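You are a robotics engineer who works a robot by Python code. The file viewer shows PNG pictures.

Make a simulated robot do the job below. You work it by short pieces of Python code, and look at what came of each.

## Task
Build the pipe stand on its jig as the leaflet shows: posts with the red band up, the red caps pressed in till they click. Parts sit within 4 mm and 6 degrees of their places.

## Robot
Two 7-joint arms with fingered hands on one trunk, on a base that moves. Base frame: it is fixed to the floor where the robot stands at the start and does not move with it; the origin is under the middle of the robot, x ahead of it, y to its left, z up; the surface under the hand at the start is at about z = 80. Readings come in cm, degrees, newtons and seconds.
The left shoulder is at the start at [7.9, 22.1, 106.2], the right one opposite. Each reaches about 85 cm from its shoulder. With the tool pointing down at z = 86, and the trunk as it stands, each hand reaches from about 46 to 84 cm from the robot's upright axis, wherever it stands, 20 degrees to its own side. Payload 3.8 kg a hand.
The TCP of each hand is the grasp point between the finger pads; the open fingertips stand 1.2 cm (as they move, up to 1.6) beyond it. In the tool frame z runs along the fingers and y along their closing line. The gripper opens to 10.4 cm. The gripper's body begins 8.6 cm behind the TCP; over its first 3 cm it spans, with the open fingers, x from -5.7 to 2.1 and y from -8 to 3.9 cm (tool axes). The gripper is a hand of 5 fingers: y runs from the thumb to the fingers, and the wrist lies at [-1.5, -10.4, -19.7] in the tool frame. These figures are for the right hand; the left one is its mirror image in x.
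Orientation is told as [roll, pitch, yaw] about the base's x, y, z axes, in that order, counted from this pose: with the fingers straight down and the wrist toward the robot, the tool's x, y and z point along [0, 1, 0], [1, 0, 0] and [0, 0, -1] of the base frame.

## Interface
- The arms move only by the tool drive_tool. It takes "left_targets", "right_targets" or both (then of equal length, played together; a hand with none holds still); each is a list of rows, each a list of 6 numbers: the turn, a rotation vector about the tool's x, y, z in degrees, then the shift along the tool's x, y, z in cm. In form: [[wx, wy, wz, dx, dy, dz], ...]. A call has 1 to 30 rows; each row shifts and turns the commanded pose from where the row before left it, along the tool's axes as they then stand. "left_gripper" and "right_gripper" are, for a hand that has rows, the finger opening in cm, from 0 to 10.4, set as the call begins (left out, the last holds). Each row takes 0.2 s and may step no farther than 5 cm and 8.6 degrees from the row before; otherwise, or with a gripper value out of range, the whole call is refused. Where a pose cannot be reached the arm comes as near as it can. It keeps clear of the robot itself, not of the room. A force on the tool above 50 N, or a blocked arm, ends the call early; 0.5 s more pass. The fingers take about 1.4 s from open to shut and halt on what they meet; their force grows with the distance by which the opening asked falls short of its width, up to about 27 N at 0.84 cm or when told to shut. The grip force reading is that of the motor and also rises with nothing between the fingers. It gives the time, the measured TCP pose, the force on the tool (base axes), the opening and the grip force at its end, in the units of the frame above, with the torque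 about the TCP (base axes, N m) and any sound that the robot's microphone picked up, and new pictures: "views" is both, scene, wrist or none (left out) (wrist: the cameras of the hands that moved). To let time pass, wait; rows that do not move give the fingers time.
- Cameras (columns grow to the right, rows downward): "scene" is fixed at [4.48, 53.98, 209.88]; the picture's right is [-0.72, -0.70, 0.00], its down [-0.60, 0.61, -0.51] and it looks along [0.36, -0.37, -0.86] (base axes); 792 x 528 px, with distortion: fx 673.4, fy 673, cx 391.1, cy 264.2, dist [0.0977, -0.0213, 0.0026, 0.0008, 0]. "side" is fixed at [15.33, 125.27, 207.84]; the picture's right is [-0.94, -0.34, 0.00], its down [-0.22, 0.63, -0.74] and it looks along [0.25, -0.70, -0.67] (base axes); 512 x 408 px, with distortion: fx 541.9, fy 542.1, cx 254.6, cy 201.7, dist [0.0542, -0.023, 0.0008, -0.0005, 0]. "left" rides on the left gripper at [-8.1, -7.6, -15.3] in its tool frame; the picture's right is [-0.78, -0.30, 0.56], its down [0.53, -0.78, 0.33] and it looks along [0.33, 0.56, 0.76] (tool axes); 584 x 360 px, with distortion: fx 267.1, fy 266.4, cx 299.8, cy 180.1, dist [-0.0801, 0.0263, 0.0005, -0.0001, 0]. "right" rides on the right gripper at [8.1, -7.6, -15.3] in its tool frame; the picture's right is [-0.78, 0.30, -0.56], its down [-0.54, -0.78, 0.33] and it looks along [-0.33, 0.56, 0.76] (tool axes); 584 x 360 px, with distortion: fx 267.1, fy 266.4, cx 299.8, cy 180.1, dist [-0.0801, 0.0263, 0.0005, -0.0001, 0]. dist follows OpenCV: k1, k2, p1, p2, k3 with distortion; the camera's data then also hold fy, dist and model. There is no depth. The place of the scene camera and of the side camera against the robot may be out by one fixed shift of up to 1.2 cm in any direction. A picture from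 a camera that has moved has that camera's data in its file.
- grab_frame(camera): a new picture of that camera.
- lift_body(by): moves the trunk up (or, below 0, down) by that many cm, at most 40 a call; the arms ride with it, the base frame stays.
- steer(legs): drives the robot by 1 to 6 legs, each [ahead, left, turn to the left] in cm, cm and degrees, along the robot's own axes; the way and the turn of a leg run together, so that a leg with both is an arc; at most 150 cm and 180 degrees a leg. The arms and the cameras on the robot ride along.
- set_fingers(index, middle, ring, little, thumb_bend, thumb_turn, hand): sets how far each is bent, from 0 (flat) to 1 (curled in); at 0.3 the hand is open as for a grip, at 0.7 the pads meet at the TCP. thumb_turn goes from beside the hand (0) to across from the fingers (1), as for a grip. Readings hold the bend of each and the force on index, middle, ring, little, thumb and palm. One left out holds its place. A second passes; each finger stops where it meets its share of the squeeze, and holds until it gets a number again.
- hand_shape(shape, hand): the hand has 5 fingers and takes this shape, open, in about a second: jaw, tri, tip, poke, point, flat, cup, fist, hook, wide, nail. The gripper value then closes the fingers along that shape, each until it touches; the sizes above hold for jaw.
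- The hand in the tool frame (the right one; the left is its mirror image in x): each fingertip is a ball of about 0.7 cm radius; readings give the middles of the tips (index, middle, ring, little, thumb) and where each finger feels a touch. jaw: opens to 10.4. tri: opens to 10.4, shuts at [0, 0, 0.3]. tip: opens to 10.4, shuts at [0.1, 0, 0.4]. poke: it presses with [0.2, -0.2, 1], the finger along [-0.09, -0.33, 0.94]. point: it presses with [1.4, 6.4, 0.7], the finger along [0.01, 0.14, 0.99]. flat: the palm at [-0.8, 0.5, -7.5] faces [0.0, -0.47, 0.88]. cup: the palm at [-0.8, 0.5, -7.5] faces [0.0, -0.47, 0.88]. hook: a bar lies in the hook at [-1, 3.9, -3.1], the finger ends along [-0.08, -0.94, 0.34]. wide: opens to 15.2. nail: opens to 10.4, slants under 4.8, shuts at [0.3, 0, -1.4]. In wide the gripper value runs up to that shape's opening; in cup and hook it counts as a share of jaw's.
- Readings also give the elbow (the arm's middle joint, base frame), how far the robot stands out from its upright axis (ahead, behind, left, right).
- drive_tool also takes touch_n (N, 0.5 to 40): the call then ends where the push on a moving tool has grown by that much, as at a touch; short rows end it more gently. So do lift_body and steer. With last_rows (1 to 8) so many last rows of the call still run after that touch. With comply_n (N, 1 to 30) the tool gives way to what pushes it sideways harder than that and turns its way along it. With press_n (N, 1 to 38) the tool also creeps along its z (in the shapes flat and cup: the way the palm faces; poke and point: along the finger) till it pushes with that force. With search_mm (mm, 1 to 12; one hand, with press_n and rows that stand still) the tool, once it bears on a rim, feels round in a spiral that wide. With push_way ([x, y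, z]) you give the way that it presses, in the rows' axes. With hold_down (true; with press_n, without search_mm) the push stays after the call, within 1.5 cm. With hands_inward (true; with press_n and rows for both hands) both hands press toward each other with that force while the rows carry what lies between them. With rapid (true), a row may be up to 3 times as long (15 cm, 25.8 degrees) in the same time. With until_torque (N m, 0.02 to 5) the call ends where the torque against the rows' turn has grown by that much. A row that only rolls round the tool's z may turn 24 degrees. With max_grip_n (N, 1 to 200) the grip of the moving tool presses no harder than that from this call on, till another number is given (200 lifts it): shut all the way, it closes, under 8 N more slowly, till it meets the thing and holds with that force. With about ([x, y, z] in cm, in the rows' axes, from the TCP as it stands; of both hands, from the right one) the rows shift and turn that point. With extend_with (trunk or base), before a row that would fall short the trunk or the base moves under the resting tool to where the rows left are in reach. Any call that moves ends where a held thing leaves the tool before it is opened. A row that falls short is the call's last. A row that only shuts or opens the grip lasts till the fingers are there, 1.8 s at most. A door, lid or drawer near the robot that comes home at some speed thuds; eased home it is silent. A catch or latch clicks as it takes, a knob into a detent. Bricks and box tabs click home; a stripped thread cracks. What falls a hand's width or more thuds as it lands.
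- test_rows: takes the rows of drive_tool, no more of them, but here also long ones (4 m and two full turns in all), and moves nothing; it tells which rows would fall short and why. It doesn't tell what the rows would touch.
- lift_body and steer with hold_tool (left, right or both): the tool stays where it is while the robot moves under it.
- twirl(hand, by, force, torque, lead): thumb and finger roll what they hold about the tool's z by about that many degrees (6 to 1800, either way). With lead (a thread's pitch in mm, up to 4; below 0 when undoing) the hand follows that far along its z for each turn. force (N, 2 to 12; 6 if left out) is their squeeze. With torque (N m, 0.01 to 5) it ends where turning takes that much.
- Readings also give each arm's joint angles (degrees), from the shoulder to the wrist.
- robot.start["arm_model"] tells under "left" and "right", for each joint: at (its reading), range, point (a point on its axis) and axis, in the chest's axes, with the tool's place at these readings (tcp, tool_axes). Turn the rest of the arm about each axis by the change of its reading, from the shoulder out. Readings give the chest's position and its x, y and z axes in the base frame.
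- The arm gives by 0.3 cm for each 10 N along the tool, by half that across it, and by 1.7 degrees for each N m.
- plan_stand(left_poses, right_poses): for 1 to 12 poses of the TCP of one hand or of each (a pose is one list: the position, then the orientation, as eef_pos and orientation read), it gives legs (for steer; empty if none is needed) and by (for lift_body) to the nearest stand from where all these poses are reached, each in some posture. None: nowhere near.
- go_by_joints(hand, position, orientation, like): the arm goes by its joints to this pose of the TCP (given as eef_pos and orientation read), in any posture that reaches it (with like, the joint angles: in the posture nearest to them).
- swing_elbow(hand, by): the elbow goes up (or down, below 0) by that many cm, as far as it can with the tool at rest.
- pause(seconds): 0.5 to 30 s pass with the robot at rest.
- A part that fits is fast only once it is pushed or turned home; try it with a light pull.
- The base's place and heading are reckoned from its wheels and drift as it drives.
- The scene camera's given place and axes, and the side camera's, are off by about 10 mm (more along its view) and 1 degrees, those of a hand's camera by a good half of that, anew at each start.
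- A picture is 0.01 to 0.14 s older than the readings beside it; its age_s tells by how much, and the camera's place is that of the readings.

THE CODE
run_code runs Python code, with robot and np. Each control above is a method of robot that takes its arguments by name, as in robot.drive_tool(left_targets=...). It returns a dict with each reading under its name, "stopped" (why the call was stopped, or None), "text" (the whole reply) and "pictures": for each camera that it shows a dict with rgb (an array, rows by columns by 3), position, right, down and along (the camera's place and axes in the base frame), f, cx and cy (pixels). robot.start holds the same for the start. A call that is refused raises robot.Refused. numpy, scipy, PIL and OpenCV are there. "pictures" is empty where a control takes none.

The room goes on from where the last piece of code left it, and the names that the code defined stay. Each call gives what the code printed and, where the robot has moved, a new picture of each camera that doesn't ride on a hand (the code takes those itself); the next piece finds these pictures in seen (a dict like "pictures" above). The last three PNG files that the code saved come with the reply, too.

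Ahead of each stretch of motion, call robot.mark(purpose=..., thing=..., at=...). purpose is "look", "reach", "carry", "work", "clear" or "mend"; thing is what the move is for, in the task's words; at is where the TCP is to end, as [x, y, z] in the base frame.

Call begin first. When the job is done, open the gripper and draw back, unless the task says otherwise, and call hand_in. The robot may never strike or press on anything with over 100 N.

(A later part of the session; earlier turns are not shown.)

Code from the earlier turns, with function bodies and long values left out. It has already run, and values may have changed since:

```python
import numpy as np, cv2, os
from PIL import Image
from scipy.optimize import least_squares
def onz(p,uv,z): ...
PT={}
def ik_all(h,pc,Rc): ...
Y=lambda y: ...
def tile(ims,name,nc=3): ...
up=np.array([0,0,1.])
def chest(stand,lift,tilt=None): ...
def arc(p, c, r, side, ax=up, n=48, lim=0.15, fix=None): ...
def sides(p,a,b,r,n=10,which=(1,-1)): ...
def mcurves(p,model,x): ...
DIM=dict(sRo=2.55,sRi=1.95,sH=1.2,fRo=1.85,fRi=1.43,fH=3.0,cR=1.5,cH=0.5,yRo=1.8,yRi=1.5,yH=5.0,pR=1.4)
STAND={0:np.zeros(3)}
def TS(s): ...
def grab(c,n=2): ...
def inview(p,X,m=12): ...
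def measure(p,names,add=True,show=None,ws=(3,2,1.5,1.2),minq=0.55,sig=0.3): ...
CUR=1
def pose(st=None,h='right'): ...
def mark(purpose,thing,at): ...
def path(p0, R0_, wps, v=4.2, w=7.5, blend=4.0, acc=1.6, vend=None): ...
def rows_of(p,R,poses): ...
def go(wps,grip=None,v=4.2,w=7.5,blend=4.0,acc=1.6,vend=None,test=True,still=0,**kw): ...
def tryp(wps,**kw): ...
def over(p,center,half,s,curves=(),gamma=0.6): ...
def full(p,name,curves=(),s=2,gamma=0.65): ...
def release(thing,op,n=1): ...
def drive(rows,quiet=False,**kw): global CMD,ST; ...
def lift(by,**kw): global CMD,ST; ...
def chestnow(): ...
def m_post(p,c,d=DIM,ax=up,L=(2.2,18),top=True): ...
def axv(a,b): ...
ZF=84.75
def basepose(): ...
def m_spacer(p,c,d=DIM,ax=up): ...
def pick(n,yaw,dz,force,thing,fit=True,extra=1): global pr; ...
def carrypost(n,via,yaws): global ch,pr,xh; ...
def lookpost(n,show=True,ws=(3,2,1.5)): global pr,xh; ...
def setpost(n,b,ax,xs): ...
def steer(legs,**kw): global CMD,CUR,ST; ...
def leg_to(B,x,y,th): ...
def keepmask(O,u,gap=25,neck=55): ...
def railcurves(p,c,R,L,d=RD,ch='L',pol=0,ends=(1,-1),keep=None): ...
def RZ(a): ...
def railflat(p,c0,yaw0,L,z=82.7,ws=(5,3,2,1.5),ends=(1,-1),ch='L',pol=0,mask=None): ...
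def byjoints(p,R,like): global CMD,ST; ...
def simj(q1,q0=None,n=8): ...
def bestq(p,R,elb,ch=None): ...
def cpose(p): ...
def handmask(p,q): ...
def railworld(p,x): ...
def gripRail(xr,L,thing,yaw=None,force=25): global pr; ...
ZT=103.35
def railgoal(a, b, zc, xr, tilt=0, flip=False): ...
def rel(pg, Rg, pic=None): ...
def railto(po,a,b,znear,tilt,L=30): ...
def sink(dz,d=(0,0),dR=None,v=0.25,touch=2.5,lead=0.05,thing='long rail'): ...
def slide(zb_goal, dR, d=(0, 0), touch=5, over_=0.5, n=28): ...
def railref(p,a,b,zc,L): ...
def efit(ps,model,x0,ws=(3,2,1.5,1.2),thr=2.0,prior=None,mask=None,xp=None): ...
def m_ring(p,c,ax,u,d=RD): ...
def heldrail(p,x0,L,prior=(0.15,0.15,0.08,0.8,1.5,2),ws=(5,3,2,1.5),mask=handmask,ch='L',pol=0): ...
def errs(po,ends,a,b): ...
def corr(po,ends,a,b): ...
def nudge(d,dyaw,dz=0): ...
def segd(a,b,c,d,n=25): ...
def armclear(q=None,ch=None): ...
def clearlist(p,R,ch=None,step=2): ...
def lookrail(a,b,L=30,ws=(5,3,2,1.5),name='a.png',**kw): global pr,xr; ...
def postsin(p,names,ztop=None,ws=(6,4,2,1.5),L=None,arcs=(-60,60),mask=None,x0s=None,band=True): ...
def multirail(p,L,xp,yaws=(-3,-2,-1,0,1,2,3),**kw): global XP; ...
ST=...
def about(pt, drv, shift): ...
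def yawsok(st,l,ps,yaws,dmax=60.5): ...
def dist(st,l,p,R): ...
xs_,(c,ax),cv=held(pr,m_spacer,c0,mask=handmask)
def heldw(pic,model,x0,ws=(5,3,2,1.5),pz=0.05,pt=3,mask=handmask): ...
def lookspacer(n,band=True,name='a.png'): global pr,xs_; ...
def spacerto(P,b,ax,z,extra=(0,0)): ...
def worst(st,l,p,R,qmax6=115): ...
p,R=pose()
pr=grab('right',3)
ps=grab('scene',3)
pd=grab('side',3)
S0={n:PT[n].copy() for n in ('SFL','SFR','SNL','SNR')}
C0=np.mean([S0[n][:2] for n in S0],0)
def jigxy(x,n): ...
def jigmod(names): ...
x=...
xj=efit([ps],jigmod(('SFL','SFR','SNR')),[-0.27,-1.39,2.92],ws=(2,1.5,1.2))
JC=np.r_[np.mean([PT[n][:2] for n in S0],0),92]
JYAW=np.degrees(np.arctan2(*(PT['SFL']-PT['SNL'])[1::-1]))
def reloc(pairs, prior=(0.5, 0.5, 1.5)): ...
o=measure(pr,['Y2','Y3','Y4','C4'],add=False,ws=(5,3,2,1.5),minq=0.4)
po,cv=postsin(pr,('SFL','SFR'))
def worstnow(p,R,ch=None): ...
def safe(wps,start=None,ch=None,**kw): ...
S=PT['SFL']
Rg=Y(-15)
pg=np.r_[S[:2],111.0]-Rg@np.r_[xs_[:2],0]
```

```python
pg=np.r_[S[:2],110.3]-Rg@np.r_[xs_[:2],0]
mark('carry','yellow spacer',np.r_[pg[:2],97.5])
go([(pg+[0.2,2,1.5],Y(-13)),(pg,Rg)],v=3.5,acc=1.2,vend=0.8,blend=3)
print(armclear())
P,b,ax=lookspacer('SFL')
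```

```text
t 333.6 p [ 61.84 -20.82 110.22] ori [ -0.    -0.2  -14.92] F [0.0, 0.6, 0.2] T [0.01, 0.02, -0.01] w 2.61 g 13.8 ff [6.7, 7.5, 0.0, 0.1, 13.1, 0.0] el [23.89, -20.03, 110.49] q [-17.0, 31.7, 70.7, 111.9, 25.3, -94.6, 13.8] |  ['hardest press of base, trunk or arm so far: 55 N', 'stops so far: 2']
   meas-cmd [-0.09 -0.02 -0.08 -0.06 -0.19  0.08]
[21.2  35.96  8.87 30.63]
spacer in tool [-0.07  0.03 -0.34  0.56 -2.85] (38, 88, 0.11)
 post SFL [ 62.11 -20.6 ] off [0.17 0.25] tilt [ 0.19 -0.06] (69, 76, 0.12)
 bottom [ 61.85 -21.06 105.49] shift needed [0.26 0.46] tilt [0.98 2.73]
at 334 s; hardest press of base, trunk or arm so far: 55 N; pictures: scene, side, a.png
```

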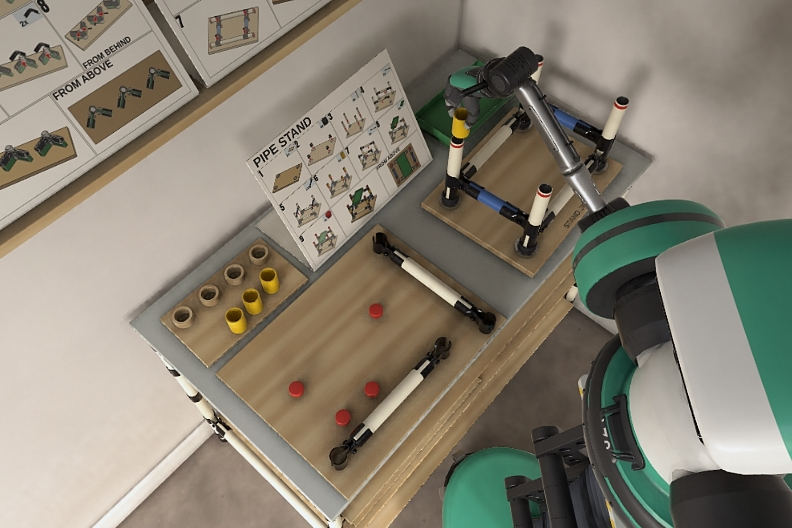

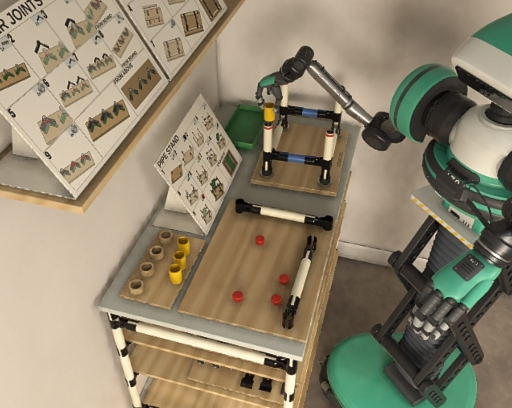

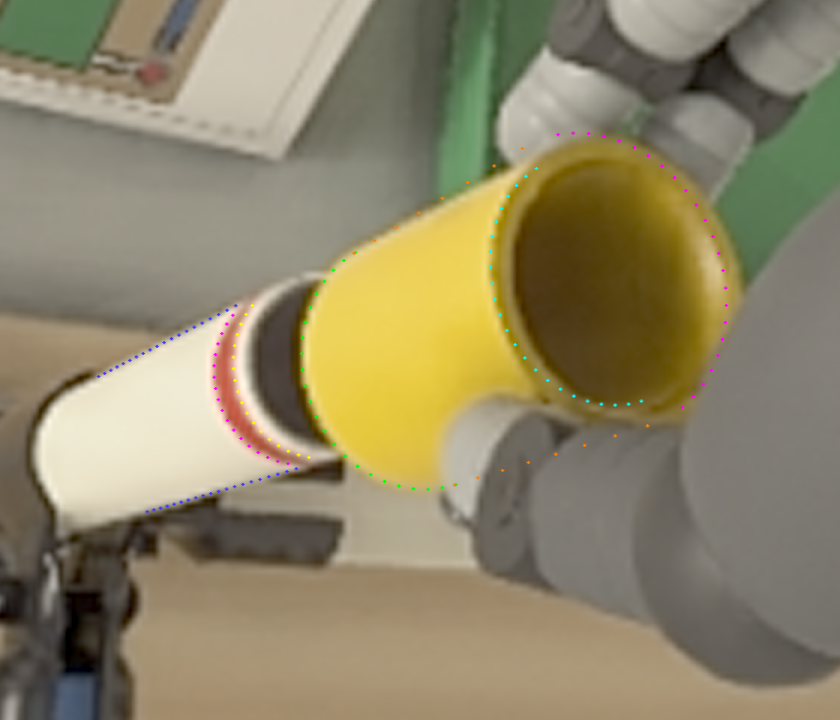

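```python
def m_spacer2(p,c,d=DIM,ax=up):
    c=np.array(c); b=c-d['yH']*np.array(ax)
    return [(arc(p,c,d['yRo'],'far',ax),'yel',-1),(arc(p,c,d['yRi'],(-60,60),ax),'L',1),(arc(p,c,d['yRo'],(-50,50),ax),'L',1),(arc(p,b,d['yRo'],'near',ax),'yel',-1),(sides(p,c-0.3*np.array(ax),b,d['yRo'],10),'yel',-1)]
def fitsp(pic,x0):
    best=None
    for dx,dy in ((0,0),(-0.15,0),(0.15,0),(0,-0.15),(0,0.15),(-0.2,-0.15)):
        r=heldw(pic,m_spacer2,np.r_[x0[0]+dx,x0[1]+dy,x0[2],0,0],ws=(3,2,1.5,1.2),pz=0.1); sc=efit.q[0]/(1+3*efit.q[2])
        if best is None or sc>best[0]: best=(sc,r,efit.q)
    efit.q=best[2]; return best[1]
def lookspacer(n,band=True,name='a.png',new=True):
    global pr,xs_
    if new: pr=grab('right',3)
    xs_,(c,ax),cv=fitsp(pr,xs_); b=c-DIM['yH']*ax; print('spacer in tool',xs_,efit.q)
    po,cvp=postsin(pr,(n,),band=band)
    print(' bottom',b,'shift needed',po[n][:2]-b[:2],'tilt',np.degrees(ax[:2]))
    Image.fromarray(over(pr,b,(70,60),6,cv+cvp,gamma=0.6)).save(name)
    return po[n],b,ax
xs_=np.array([-0.1,-0.05,-0.4,0,0])
P,b,ax=lookspacer('SFL',new=False)
```

```text
spacer in tool [-0.31  0.06 -0.36  1.12  0.35] (71, 116, 0.1)
 post SFL [ 62.11 -20.6 ] off [0.17 0.25] tilt [ 0.19 -0.06] (69, 76, 0.12)
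 bottom [ 61.84 -21.02 105.51] shift needed [0.27 0.42] tilt [ 0.7  -0.51]
at 334 s; hardest press of base, trunk or arm so far: 55 N; pictures: a.png
```

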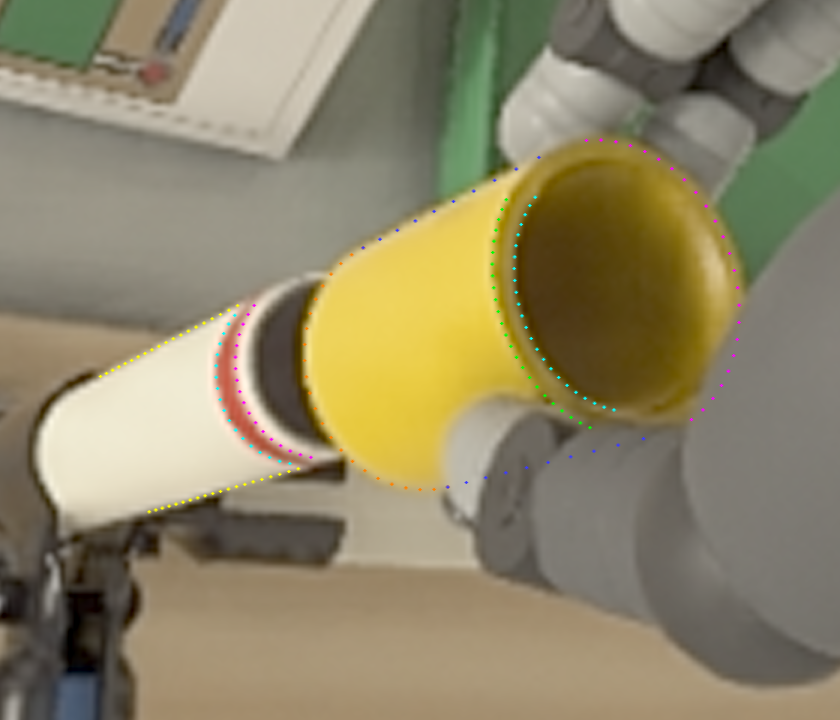

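```python
pg,Rg=spacerto(P,b,ax,ZT+0.45)
go([(pg,Rg)],v=0.8,acc=0.5,vend=0.3)
P,b,ax=lookspacer('SFL')
```

```text
t 334.7 p [ 61.98 -20.39 108.63] ori [  0.1   -0.7  -15.02] F [0.4, 0.1, -0.4] T [0.01, 0.0, -0.02] w 2.6 g 13.5 ff [6.8, 7.1, 0.0, 0.1, 12.8, 0.1] el [23.21, -19.48, 109.87] q [-17.0, 29.7, 69.0, 111.8, 24.0, -91.6, 14.2] |  ['hardest press of base, trunk or arm so far: 55 N', 'stops so far: 2']
   meas-cmd [-0.15 -0.05  0.04  0.42 -0.02 -0.01]
spacer in tool [-0.31  0.06 -0.34  1.19  0.39] (71, 116, 0.1)
 post SFL [ 62.   -20.61] off [0.07 0.24] tilt [0.12 0.35] (69, 76, 0.1)
 bottom [ 62.04 -20.53 103.89] shift needed [-0.04 -0.08] tilt [ 0.25 -0.58]
at 335 s; hardest press of base, trunk or arm so far: 55 N; pictures: scene, side, a.png
```

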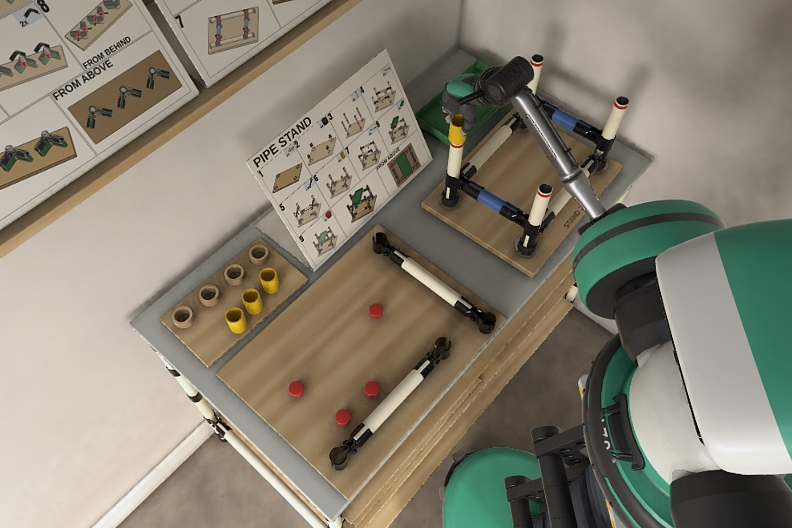

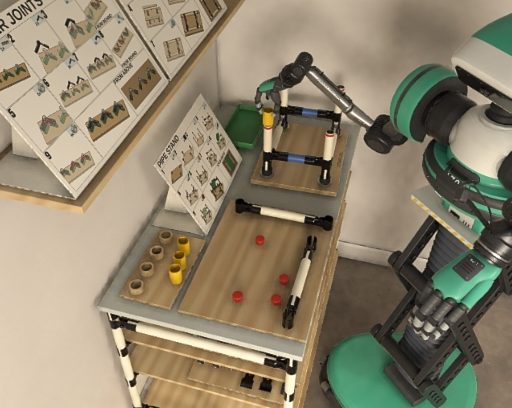

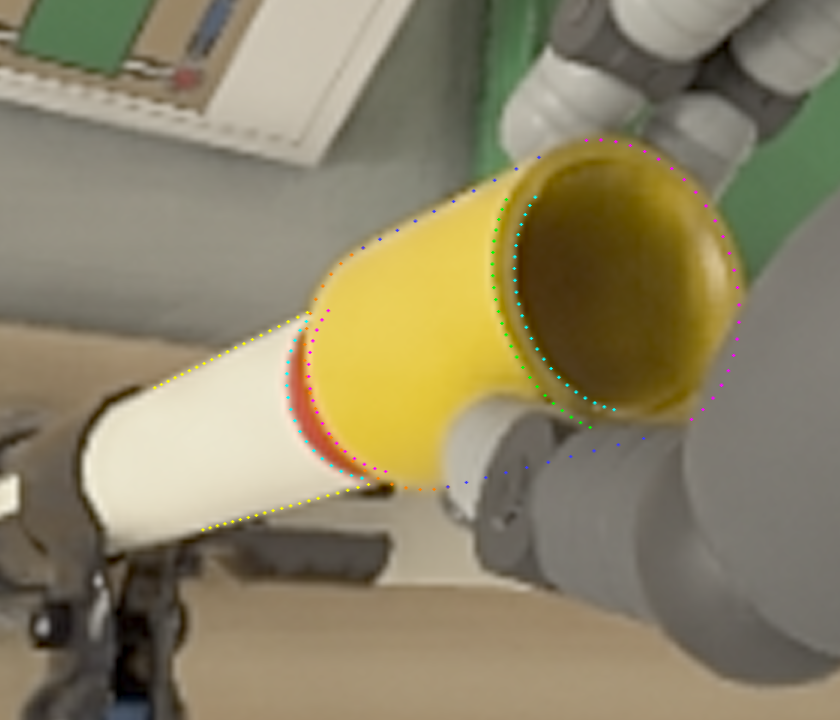

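```python
def slidesp(P,b,zseat=None,touch=3.5,over_=0.4):
    zseat=ZF+8.2 if zseat is None else zseat
    p,R=pose(); d=np.r_[P[:2]-b[:2],0]; tot=b[2]-zseat+over_; e=b[2]-ZT
    zs=list(np.linspace(0.1,e+0.6,6)); n=int(np.ceil((tot-zs[-1])/0.5)); zs+=list(np.linspace(zs[-1],tot,n+1)[1:])
    rows=rows_of(p,R,[(p+d-[0,0,z],R) for z in zs]); t=robot.test_rows(right_targets=rows)['text']; assert 'every row' in t,t
    drive(rows,touch_n=touch); zb=b[2]-(p[2]-pose()[0][2]); print('bottom now',zb,'seat',zseat); return zb
zb=slidesp(P,b)
pr=grab('right',2); full(pr,'a.png'); print(armclear())
```

```text
t 340.6 p [ 62.03 -20.48  97.37] ori [  0.1   -0.8  -15.02] F [-0.4, -0.7, 2.5] T [0.03, -0.02, 0.02] w 2.6 g 14.2 ff [6.6, 7.8, 0.0, 0.1, 12.6, 0.0] el [19.0, -17.17, 106.95] q [-17.9, 19.4, 63.6, 104.9, 19.1, -74.5, 12.3] |  ['hardest press of base, trunk or arm so far: 55 N', 'stops so far: 2']
   meas-cmd [-0.05  0.02  0.12  0.39 -0.12 -0.01]
bottom now 92.63024374237287 seat 92.95
[ 9.99 29.93  4.87 30.03]
at 341 s; hardest press of base, trunk or arm so far: 55 N; pictures: scene, side, a.png
```

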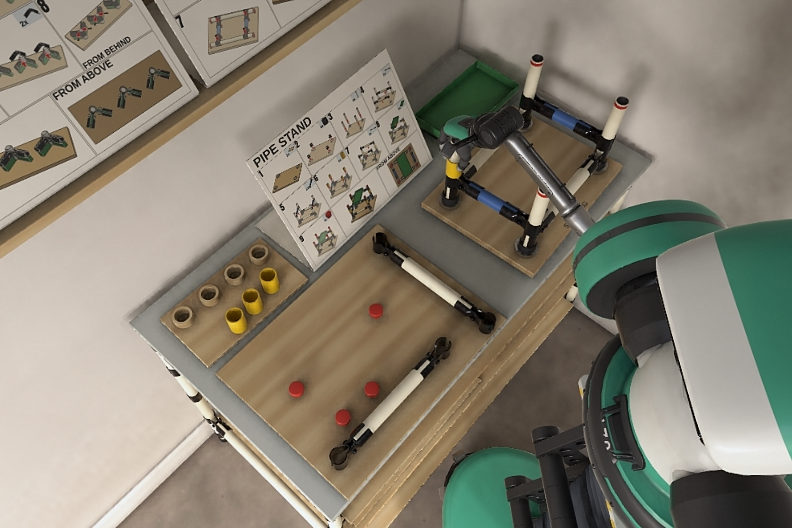

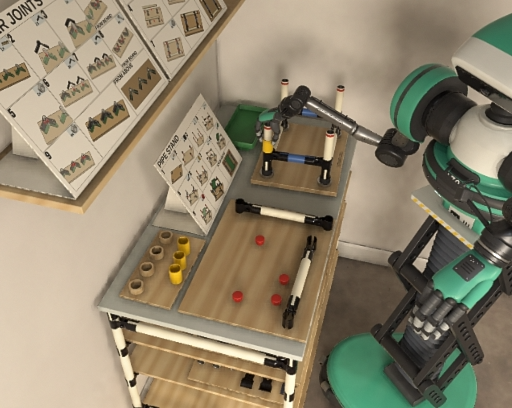

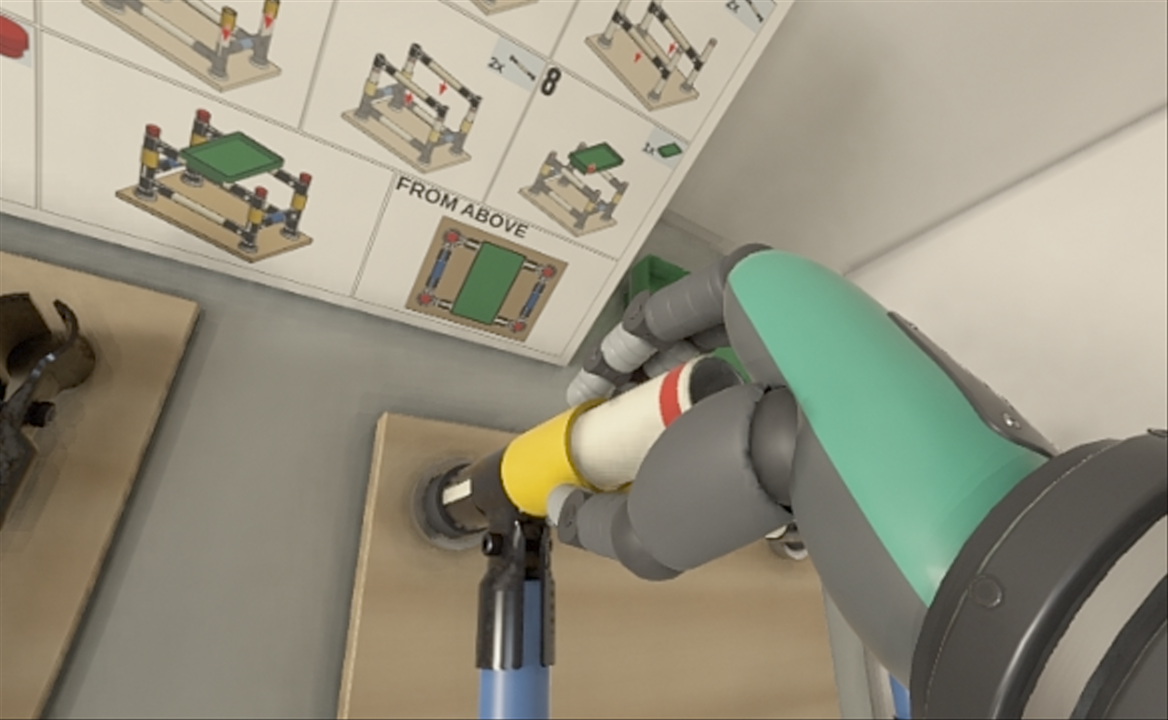

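```python
p=release('yellow spacer',5.2,2)
B=basepose(); print(chestnow()[1],chest(B,25)[1],chest(B,25.5)[1])
for l in (17,19,21,23,25):
    print(l,' '.join('%s %.1f'%(n,dist(B,l,PT[n]-[0,0,0.45],Y(20))) for n in ('Y2','Y3','Y4')),' | '.join('%s %s %s'%(n,worst(B,l,np.r_[PT[n][:2],111],Y(y)),worst(B,l,np.r_[PT[n][:2],97.5],Y(y))) for n,y in (('SFR',-40),('SNL',20),('SNR',-30))).replace('np.float64',''))
p,R=pose()
wps=[(np.r_[p[:2],108],None),([66,5,109],Y(5)),(np.r_[PT['Y2'][:2],96],Y(20))]
safe(wps,blend=6); print(tryp(wps,blend=6))
```

```text
[ -4.03   8.2  133.07] [ -4.27   8.02 132.88] [ -4.27   8.02 133.38]
17 Y2 59.3 Y3 57.7 Y4 56.6 SFR ((5.9), 118, 34, (59.2)) ((1.4), 112, 40, (59.3)) | SNL ((16.9), 103, 18, (31.0)) ((10.1), 96, 24, (31.3)) | SNR ((2.1), 110, 31, (50.8)) ((0.5), 104, 34, (51.0))
19 Y2 60.7 Y3 59.1 Y4 57.9 SFR ((6.7), 119, 35, (58.9)) ((2.8), 113, 41, (59.6)) | SNL ((18.1), 105, 19, (30.4)) ((10.0), 98, 27, (31.7)) | SNR ((3.1), 110, 33, (50.3)) ((1.7), 105, 34, (51.1))
21 Y2 62.0 Y3 60.4 Y4 59.2 SFR ((7.7), 119, 36, (58.8)) ((4.4), 115, 41, (59.9)) | SNL ((17.8), 105, 19, (30.0)) ((10.1), 100, 28, (32.2)) | SNR ((4.0), 111, 33, (49.9)) ((3.0), 106, 35, (51.2))
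23 Y2 99.0 Y3 61.3 Y4 60.1 SFR ((8.8), 120, 38, (58.7)) ((6.1), 117, 49, (60.3)) | SNL ((18.2), 106, 21, (30.0)) ((10.1), 102, 30, (33.0)) | SNR ((5.1), 112, 33, (49.9)) ((4.2), 108, 35, (51.7))
25 Y2 99.0 Y3 62.1 Y4 61.0 SFR ((9.9), 122, 38, (58.8)) ((8.0), 119, 48, (60.8)) | SNL ((17.3), 106, 22, (30.1)) ((9.9), 104, 34, (33.8)) | SNR ((6.3), 113, 33, (49.9)) ((5.4), 110, 37, (52.3))
worst elbow clearance [5, 7, 8, 8, 8, 8, 7, 6, 6, 6, 6, 7, 8, 10, 12, 15, 18, 22, 24]
19 every row is in reach
every row is in reach
right fingertips at the last pose, as now bent (base frame): [[75.6, 33.4, 95.3], [76.2, 31.7, 95.3], [72.9, 29.0, 101.4], [73.1, 27.9, 101.9], [69.4, 30.5, 95.4]]
at 342 s; hardest press of base, trunk or arm so far: 55 N; pictures: scene, side
```

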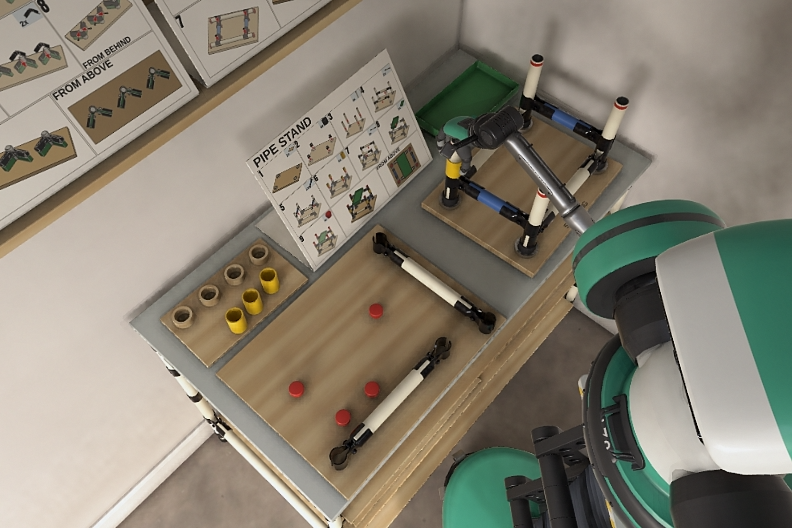

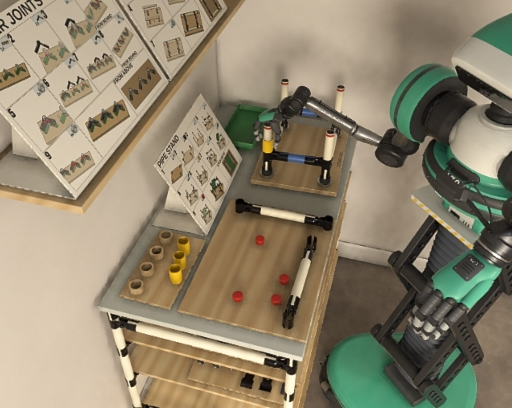

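```python
mark('clear','yellow spacer',np.r_[p[:2],106])
go([(np.r_[p[:2],106],None)],v=3.5,acc=1.2,vend=3)
mark('reach','yellow spacer',PT['Y2']-[0,0,0.45])
go([([63,-12,109.5],Y(-10)),([67,10,106],Y(8)),(np.r_[PT['Y2'][:2],95.8],Y(18))],acc=2.2,vend=1.2,blend=7)
lift(-6.5)
pr=grab('right',2); o=measure(pr,['Y2','Y3','Y4'],add=False,ws=(5,3,2,1.5),minq=0.35); full(pr,'a.png')
print(tryp([(o['Y2']-[0,0,0.45],Y(18))]))
```

```text
t 344.2 p [ 62.01 -20.32 106.08] ori [  0.1   -0.7  -15.02] F [-0.2, 0.6, 0.6] T [-0.01, 0.02, 0.01] w 5.17 g 0.1 ff [0.0, 0.0, 0.1, 0.0, 0.0, 0.0] el [21.97, -18.88, 109.03] q [-17.7, 26.8, 67.9, 111.4, 23.0, -88.0, 14.0] |  ['hardest press of base, trunk or arm so far: 55 N', 'stops so far: 2']
   meas-cmd [-0.08  0.12  0.04  0.42 -0.02 -0.01]
t 347.9 p [71.77 33.7  95.39] ori [-0.3   0.1  17.98] F [0.5, -0.6, -0.6] T [0.02, -0.03, 0.0] w 5.17 g 0.1 ff [0.0, 0.1, 0.0, 0.2, 0.0, 0.0] el [37.03, 7.11, 116.93] q [49.7, 19.6, -10.1, 42.5, 3.4, -58.1, 28.3] |  ['hardest press of base, trunk or arm so far: 55 N', 'stops so far: 2']
   meas-cmd [-0.06 -0.13  0.03  0.11 -0.01 -0.03]
t 349.2 p [71.85 33.84 89.01] ori [-0.3   0.   17.88] F [0.2, -1.0, -0.6] T [0.0, 0.08, -0.01] w 5.17 g 0.0 ff [0.0, 0.0, 0.0, 0.0, 0.1, 0.1] el [36.43, 7.46, 108.99] q [47.8, 17.4, -2.9, 48.3, -1.2, -60.6, 25.6] |  ['hardest press of base, trunk or arm so far: 55 N', 'stops so far: 2']
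chest [-3.49, 9.16, 126.59] [-33.5, 12.1]
  right Y2 [71.69 34.3 ] d [-0.07  0.28] (84, 88, 0.1) 
  right Y3 [72.78 29.19] d [-0.1   0.28] (17, 88, 0.19) BAD
  right Y4 [74.21 23.42] d [-0.06  0.28] (47, 88, 0.2) 
3 every row is in reach
every row is in reach
right fingertips at the last pose, as now bent (base frame): [[75.6, 33.6, 84.9], [76.1, 31.9, 84.9], [72.7, 29.3, 90.8], [72.9, 28.1, 91.5], [69.4, 30.9, 85.0]]
at 349 s; hardest press of base, trunk or arm so far: 55 N; pictures: scene, side, a.png
```

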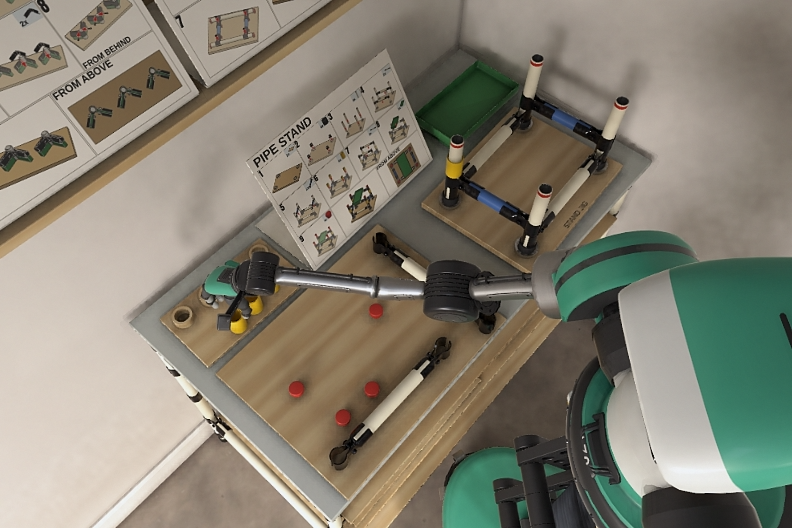

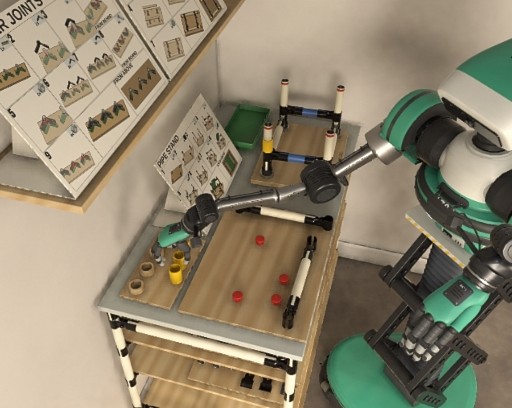

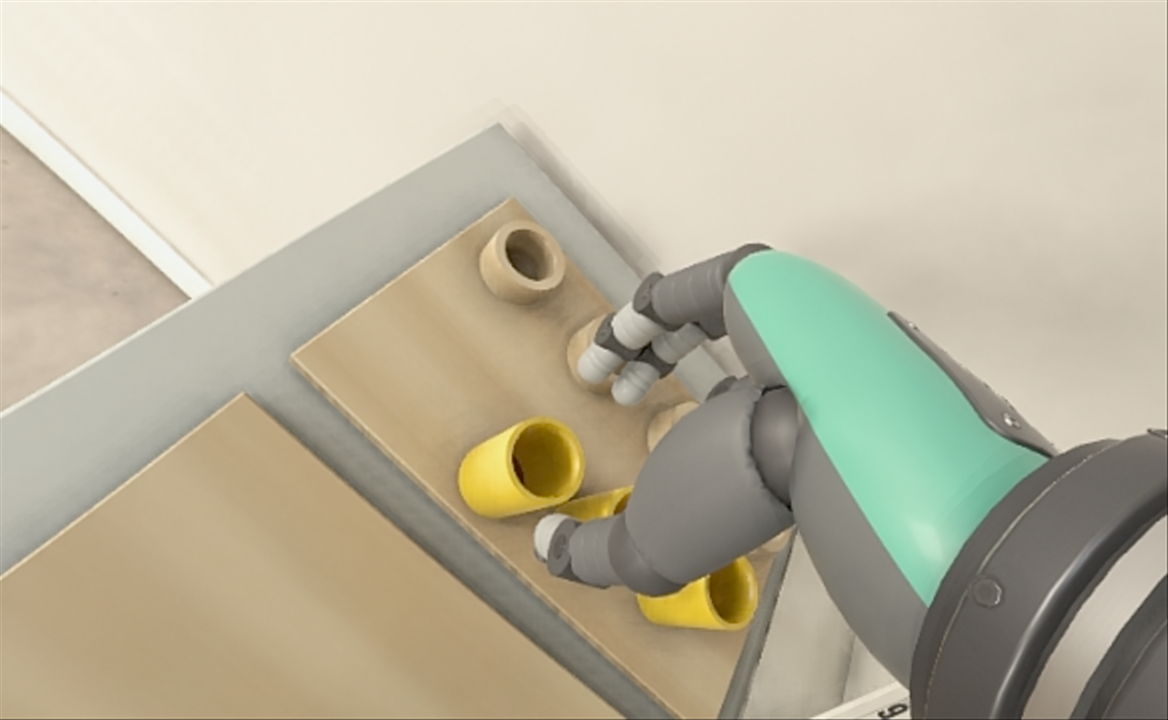

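```python
c0=pick('Y2',18,-0.45,14,'yellow spacer')
xs_,_,cv=fitsp(pr,np.r_[-0.15,0,c0[2],0,0]); print(c0,xs_,efit.q); assert ST['right_grasp_force']>10 and ST['right_width']>2.3
S=PT['SFR']; Rg=Y(-38); pg=np.r_[S[:2],110.5]-Rg@np.r_[xs_[:2],0]
mark('carry','yellow spacer',np.r_[pg[:2],97.5])
lift(5)
p,R=pose()
wps=[(p+[-0.5,-1,5],None),([66,5,112.5],Y(5)),(pg+[0,4,2],Y(-35)),(pg,Rg)]
c=safe(wps,blend=7); print(tryp(wps,blend=7))
```

```text
right Y2 [71.69 34.3 ] d [-0.07  0.28] (84, 88, 0.1) 
t 350.5 p [71.57 34.26 85.27] ori [-0.3   0.1  17.88] F [-0.1, -0.1, -0.4] T [0.0, -0.01, 0.0] w 5.17 g 0.1 ff [0.0, 0.1, 0.1, 0.1, 0.1, 0.0] el [36.72, 8.24, 109.39] q [49.4, 16.0, -3.7, 39.5, -2.7, -53.4, 27.3] |  ['hardest press of base, trunk or arm so far: 55 N', 'stops so far: 2']
   meas-cmd [-0.12 -0.03 -0.09 -0.32  0.01 -0.12]
t 352.2 p [71.6  34.25 85.25] ori [-0.3   0.1  17.88] F [0.4, -0.7, -0.6] T [0.03, -0.01, 0.01] w 2.86 g 13.8 ff [5.9, 6.4, 0.1, 0.1, 12.3, 0.0] el [36.69, 8.31, 109.51] q [49.5, 16.0, -3.8, 39.3, -2.7, -53.3, 27.3] |  ['hardest press of base, trunk or arm so far: 55 N', 'stops so far: 2']
   meas-cmd [-0.09 -0.04 -0.11 -0.32  0.01 -0.12]
[[0.93, 1.8, 0.33], [-0.84, 2.01, 0.42], [-2.5, -0.65, -5.97], [-3.53, -0.79, -6.59], [0.03, -2.36, 0.35]]
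[ 0.01  0.1  -0.56] [-0.29  0.04 -0.56  0.56  0.8 ] (69, 116, 0.11)
t 353.5 p [71.65 34.25 90.15] ori [ 0.   -0.1  17.98] F [0.3, 1.3, -0.5] T [0.01, -0.02, -0.01] w 2.82 g 14.4 ff [5.8, 6.5, 0.0, 0.0, 12.5, 0.0] el [36.35, 8.83, 115.5] q [50.9, 14.6, -0.8, 34.1, -5.5, -50.7, 26.0] |  ['hardest press of base, trunk or arm so far: 55 N', 'stops so far: 2']
chest [-3.86, 8.75, 131.45] [-38.5, 7.1]
worst elbow clearance [23, 21, 17, 14, 12, 10, 8, 6, 6, 5, 5, 4, 5, 5, 5, 5, 5, 5, 5, 4, 5, 5, 7, 8, 9]
25 every row is in reach
every row is in reach
right fingertips at the last pose, as now bent (base frame): [[65.5, -53.0, 110.2], [64.5, -54.5, 110.2], [61.6, -54.1, 117.1], [60.8, -55.0, 117.6], [61.8, -51.1, 110.3]]
at 353 s; hardest press of base, trunk or arm so far: 55 N; pictures: scene, side
```

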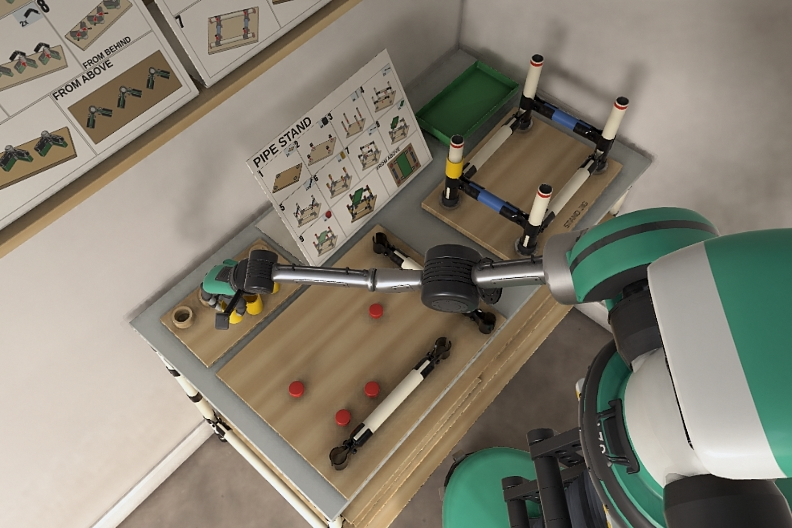

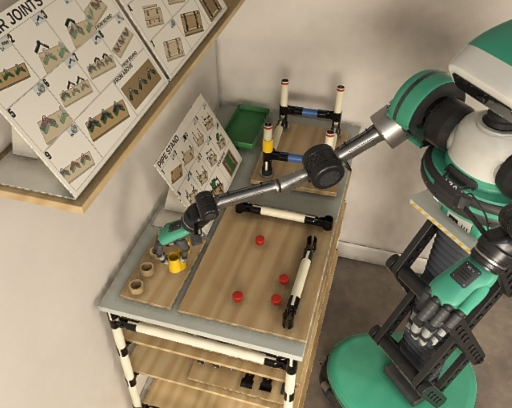

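```python
assert c>2
go(wps,blend=7,vend=0.8); print(armclear())
P,b,ax=lookspacer('SFR')
```

```text
t 359.0 p [ 65.69 -50.44 110.66] ori [  0.1    0.3  -38.02] F [0.4, -0.5, -0.3] T [-0.04, 0.0, 0.01] w 2.83 g 13.9 ff [6.7, 7.7, 0.1, 0.1, 12.8, 0.0] el [34.35, -23.25, 121.34] q [-4.7, 63.3, 101.5, 48.6, 0.8, -75.7, -9.2] |  ['hardest press of base, trunk or arm so far: 55 N', 'stops so far: 2']
   meas-cmd [ 0.18 -0.03  0.16  0.27  0.17 -0.02]
[22.88 21.52  9.18 22.9 ]
spacer in tool [-0.36  0.04 -0.52  0.99  0.99] (69, 116, 0.1)
 post SFR [ 65.59 -50.45] off [0.23 0.22] tilt [0.03 0.29] (66, 76, 0.2)
 bottom [ 65.64 -50.44 106.1 ] shift needed [-0.05 -0.01] tilt [ 0.41 -1.73]
at 359 s; hardest press of base, trunk or arm so far: 55 N; pictures: scene, side, a.png
```

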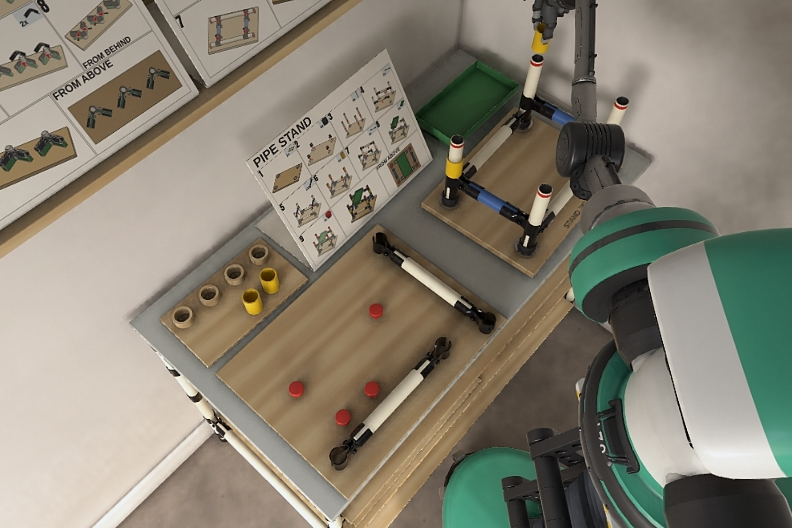

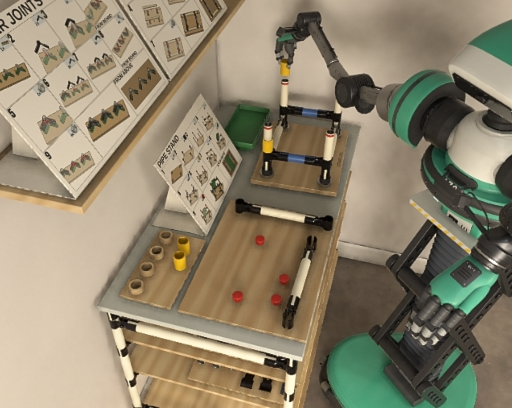

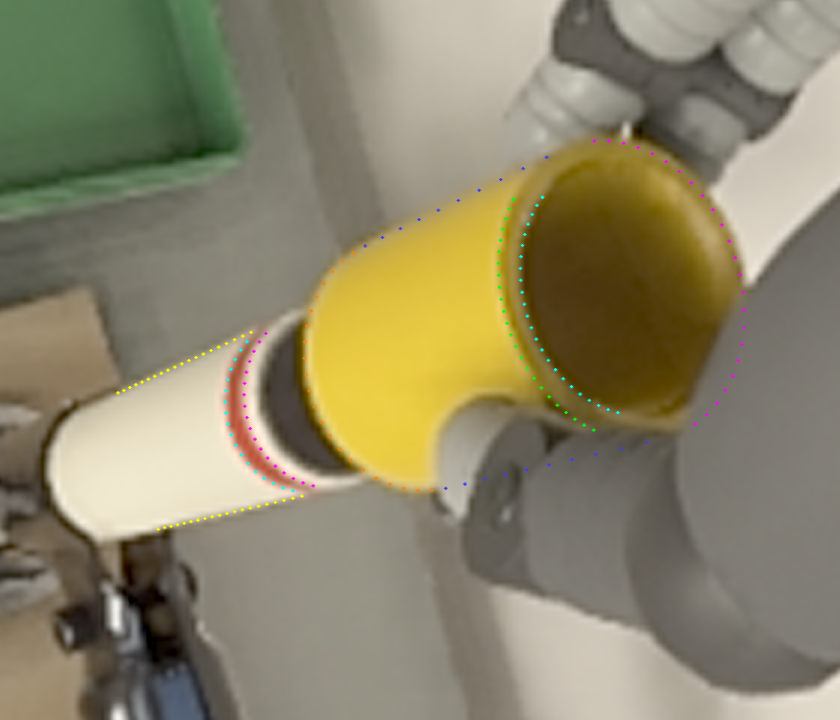

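```python
pg,Rg=spacerto(P,b,ax,ZT+0.45)
go([(pg,Rg)],v=0.9,acc=0.5,vend=0.3)
P,b,ax=lookspacer('SFR')
assert np.linalg.norm(P[:2]-b[:2])<0.25 and efit.q[0]>30
p,R=pose(); assert safe([(p-[0,0,11.5],None)],v=2)>2
zb=slidesp(P,b,ZF+8.1)
pr=grab('right',2); full(pr,'b.png'); print(armclear())
```

```text
t 360.4 p [ 65.81 -50.27 108.36] ori [ -0.9   -1.2  -38.02] F [-0.5, -0.2, 0.4] T [0.0, -0.01, 0.01] w 2.67 g 13.8 ff [5.6, 7.7, 0.0, 0.0, 12.8, 0.0] el [33.41, -22.49, 118.97] q [-3.7, 59.2, 99.6, 51.5, 0.9, -72.7, -8.9] |  ['hardest press of base, trunk or arm so far: 55 N', 'stops so far: 2']
   meas-cmd [ 0.38  0.02  0.16  0.28  0.01 -0.02]
spacer in tool [-0.34  0.05 -0.49  0.93  0.3 ] (68, 116, 0.19)
 post SFR [ 65.5  -50.41] off [0.15 0.26] tilt [0.17 0.66] (70, 76, 0.1)
 bottom [ 65.63 -50.45 103.77] shift needed [-0.12  0.05] tilt [0.19 0.71]
worst elbow clearance [7, 7, 7, 6, 6, 6, 6]
t 366.7 p [ 65.47 -50.18  97.21] ori [ -0.9   -1.2  -38.02] F [0.4, -0.5, 0.8] T [0.03, 0.02, 0.0] w 2.64 g 14.5 ff [6.9, 7.4, 0.1, 0.0, 12.9, 0.0] el [32.49, -21.61, 116.43] q [-3.3, 53.6, 99.8, 42.0, 1.7, -57.7, -10.3] | stopped in row 27 (right hand): the force on the tool changed by as much as was asked; the ['hardest press of base, trunk or arm so far: 55 N', 'stops so far: 2']
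bottom now 92.61626384869837 seat 92.85
[18.65  9.98  5.98 12.41]
at 367 s; hardest press of base, trunk or arm so far: 55 N; pictures: scene, side, a.png, b.png
```

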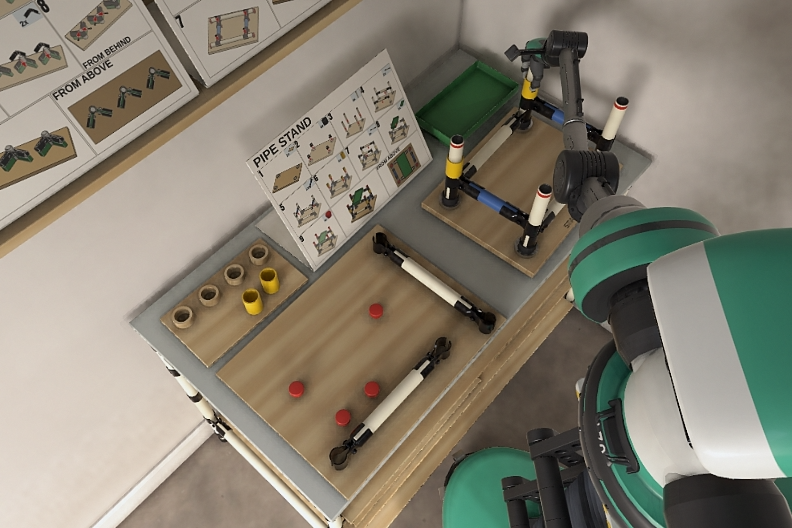

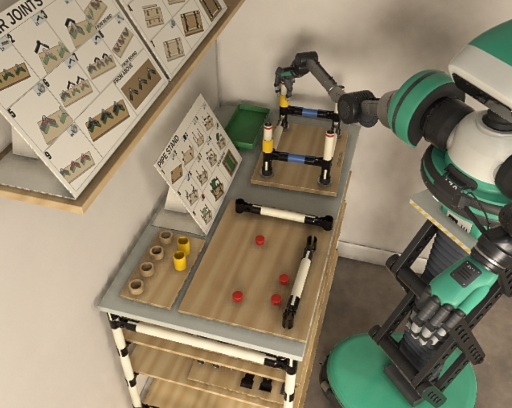

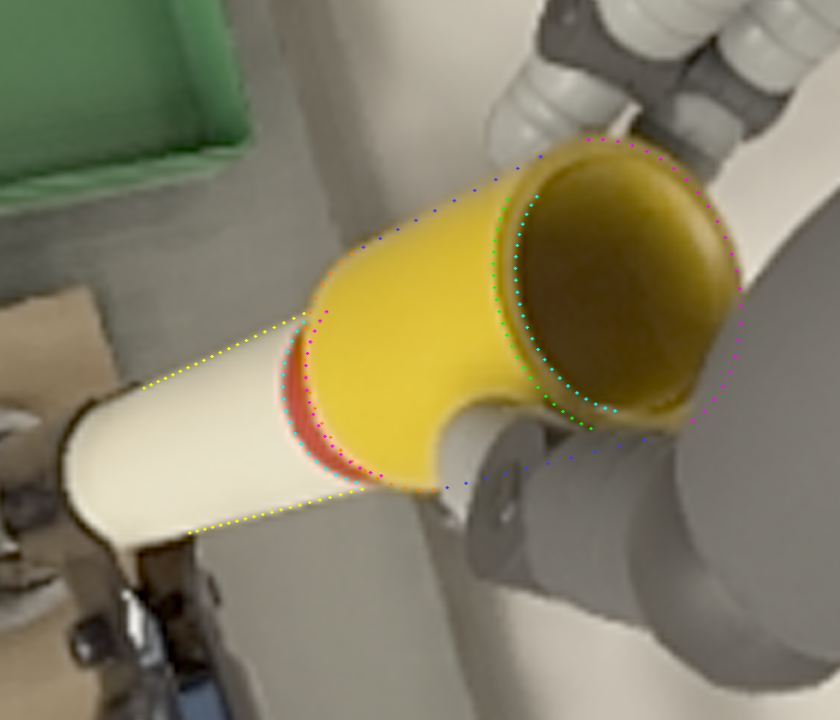

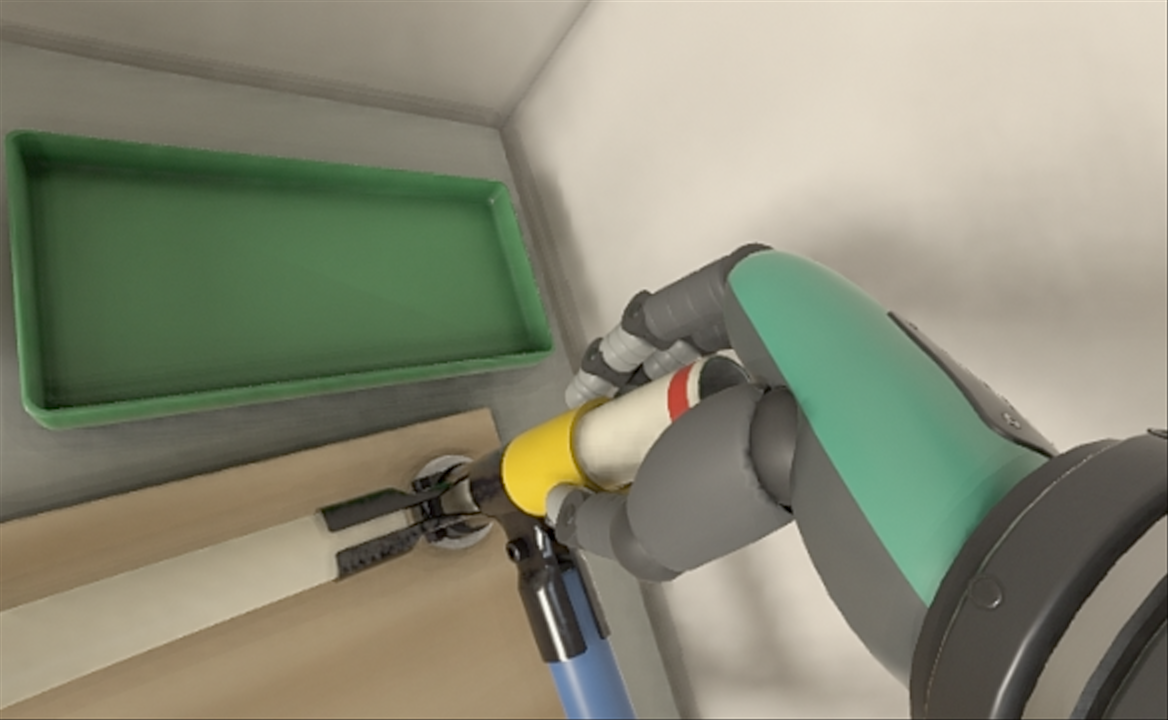

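```python
ptr1=grab('right',4); ps=grab('scene',4); pd=grab('side',4)
def seg(a,b,out,n=20,m=0.08):
    f=np.linspace(m,1-m,n)[:,None]; X=np.array(a)*(1-f)+np.array(b)*f; T=np.tile((np.array(b)-a)/np.linalg.norm(np.array(b)-a),(n,1)); return X,T,np.tile(np.array(out,float),(n,1))
for z in (82.5,83,83.5,84,84.5):
    print(z,[np.round(onz(ptr1,np.array(uv)/2,z)[:2],2).tolist() for uv in [(4,130),(510,180),(554,352),(35,418)]])
tile([over(ptr1,(145,140),(150,100),4,gamma=0.55)],'a.png')
tile([over(ps,[79,-45,83],(65,55),6.5,gamma=0.6),over(pd,[79,-45,83],(45,39.7),9,gamma=0.6)],'b.png')
```

```text
82.5 [[86.64, -32.29], [88.74, -59.93], [74.27, -60.15], [72.47, -33.44]]
83 [[86.26, -32.39], [88.33, -59.57], [74.1, -59.79], [72.33, -33.53]]
83.5 [[85.88, -32.5], [87.91, -59.22], [73.93, -59.43], [72.19, -33.62]]
84 [[85.5, -32.6], [87.5, -58.86], [73.76, -59.07], [72.05, -33.7]]
84.5 [[85.12, -32.71], [87.09, -58.51], [73.59, -58.71], [71.9, -33.79]]
at 367 s; hardest press of base, trunk or arm so far: 55 N; pictures: a.png, b.png
```

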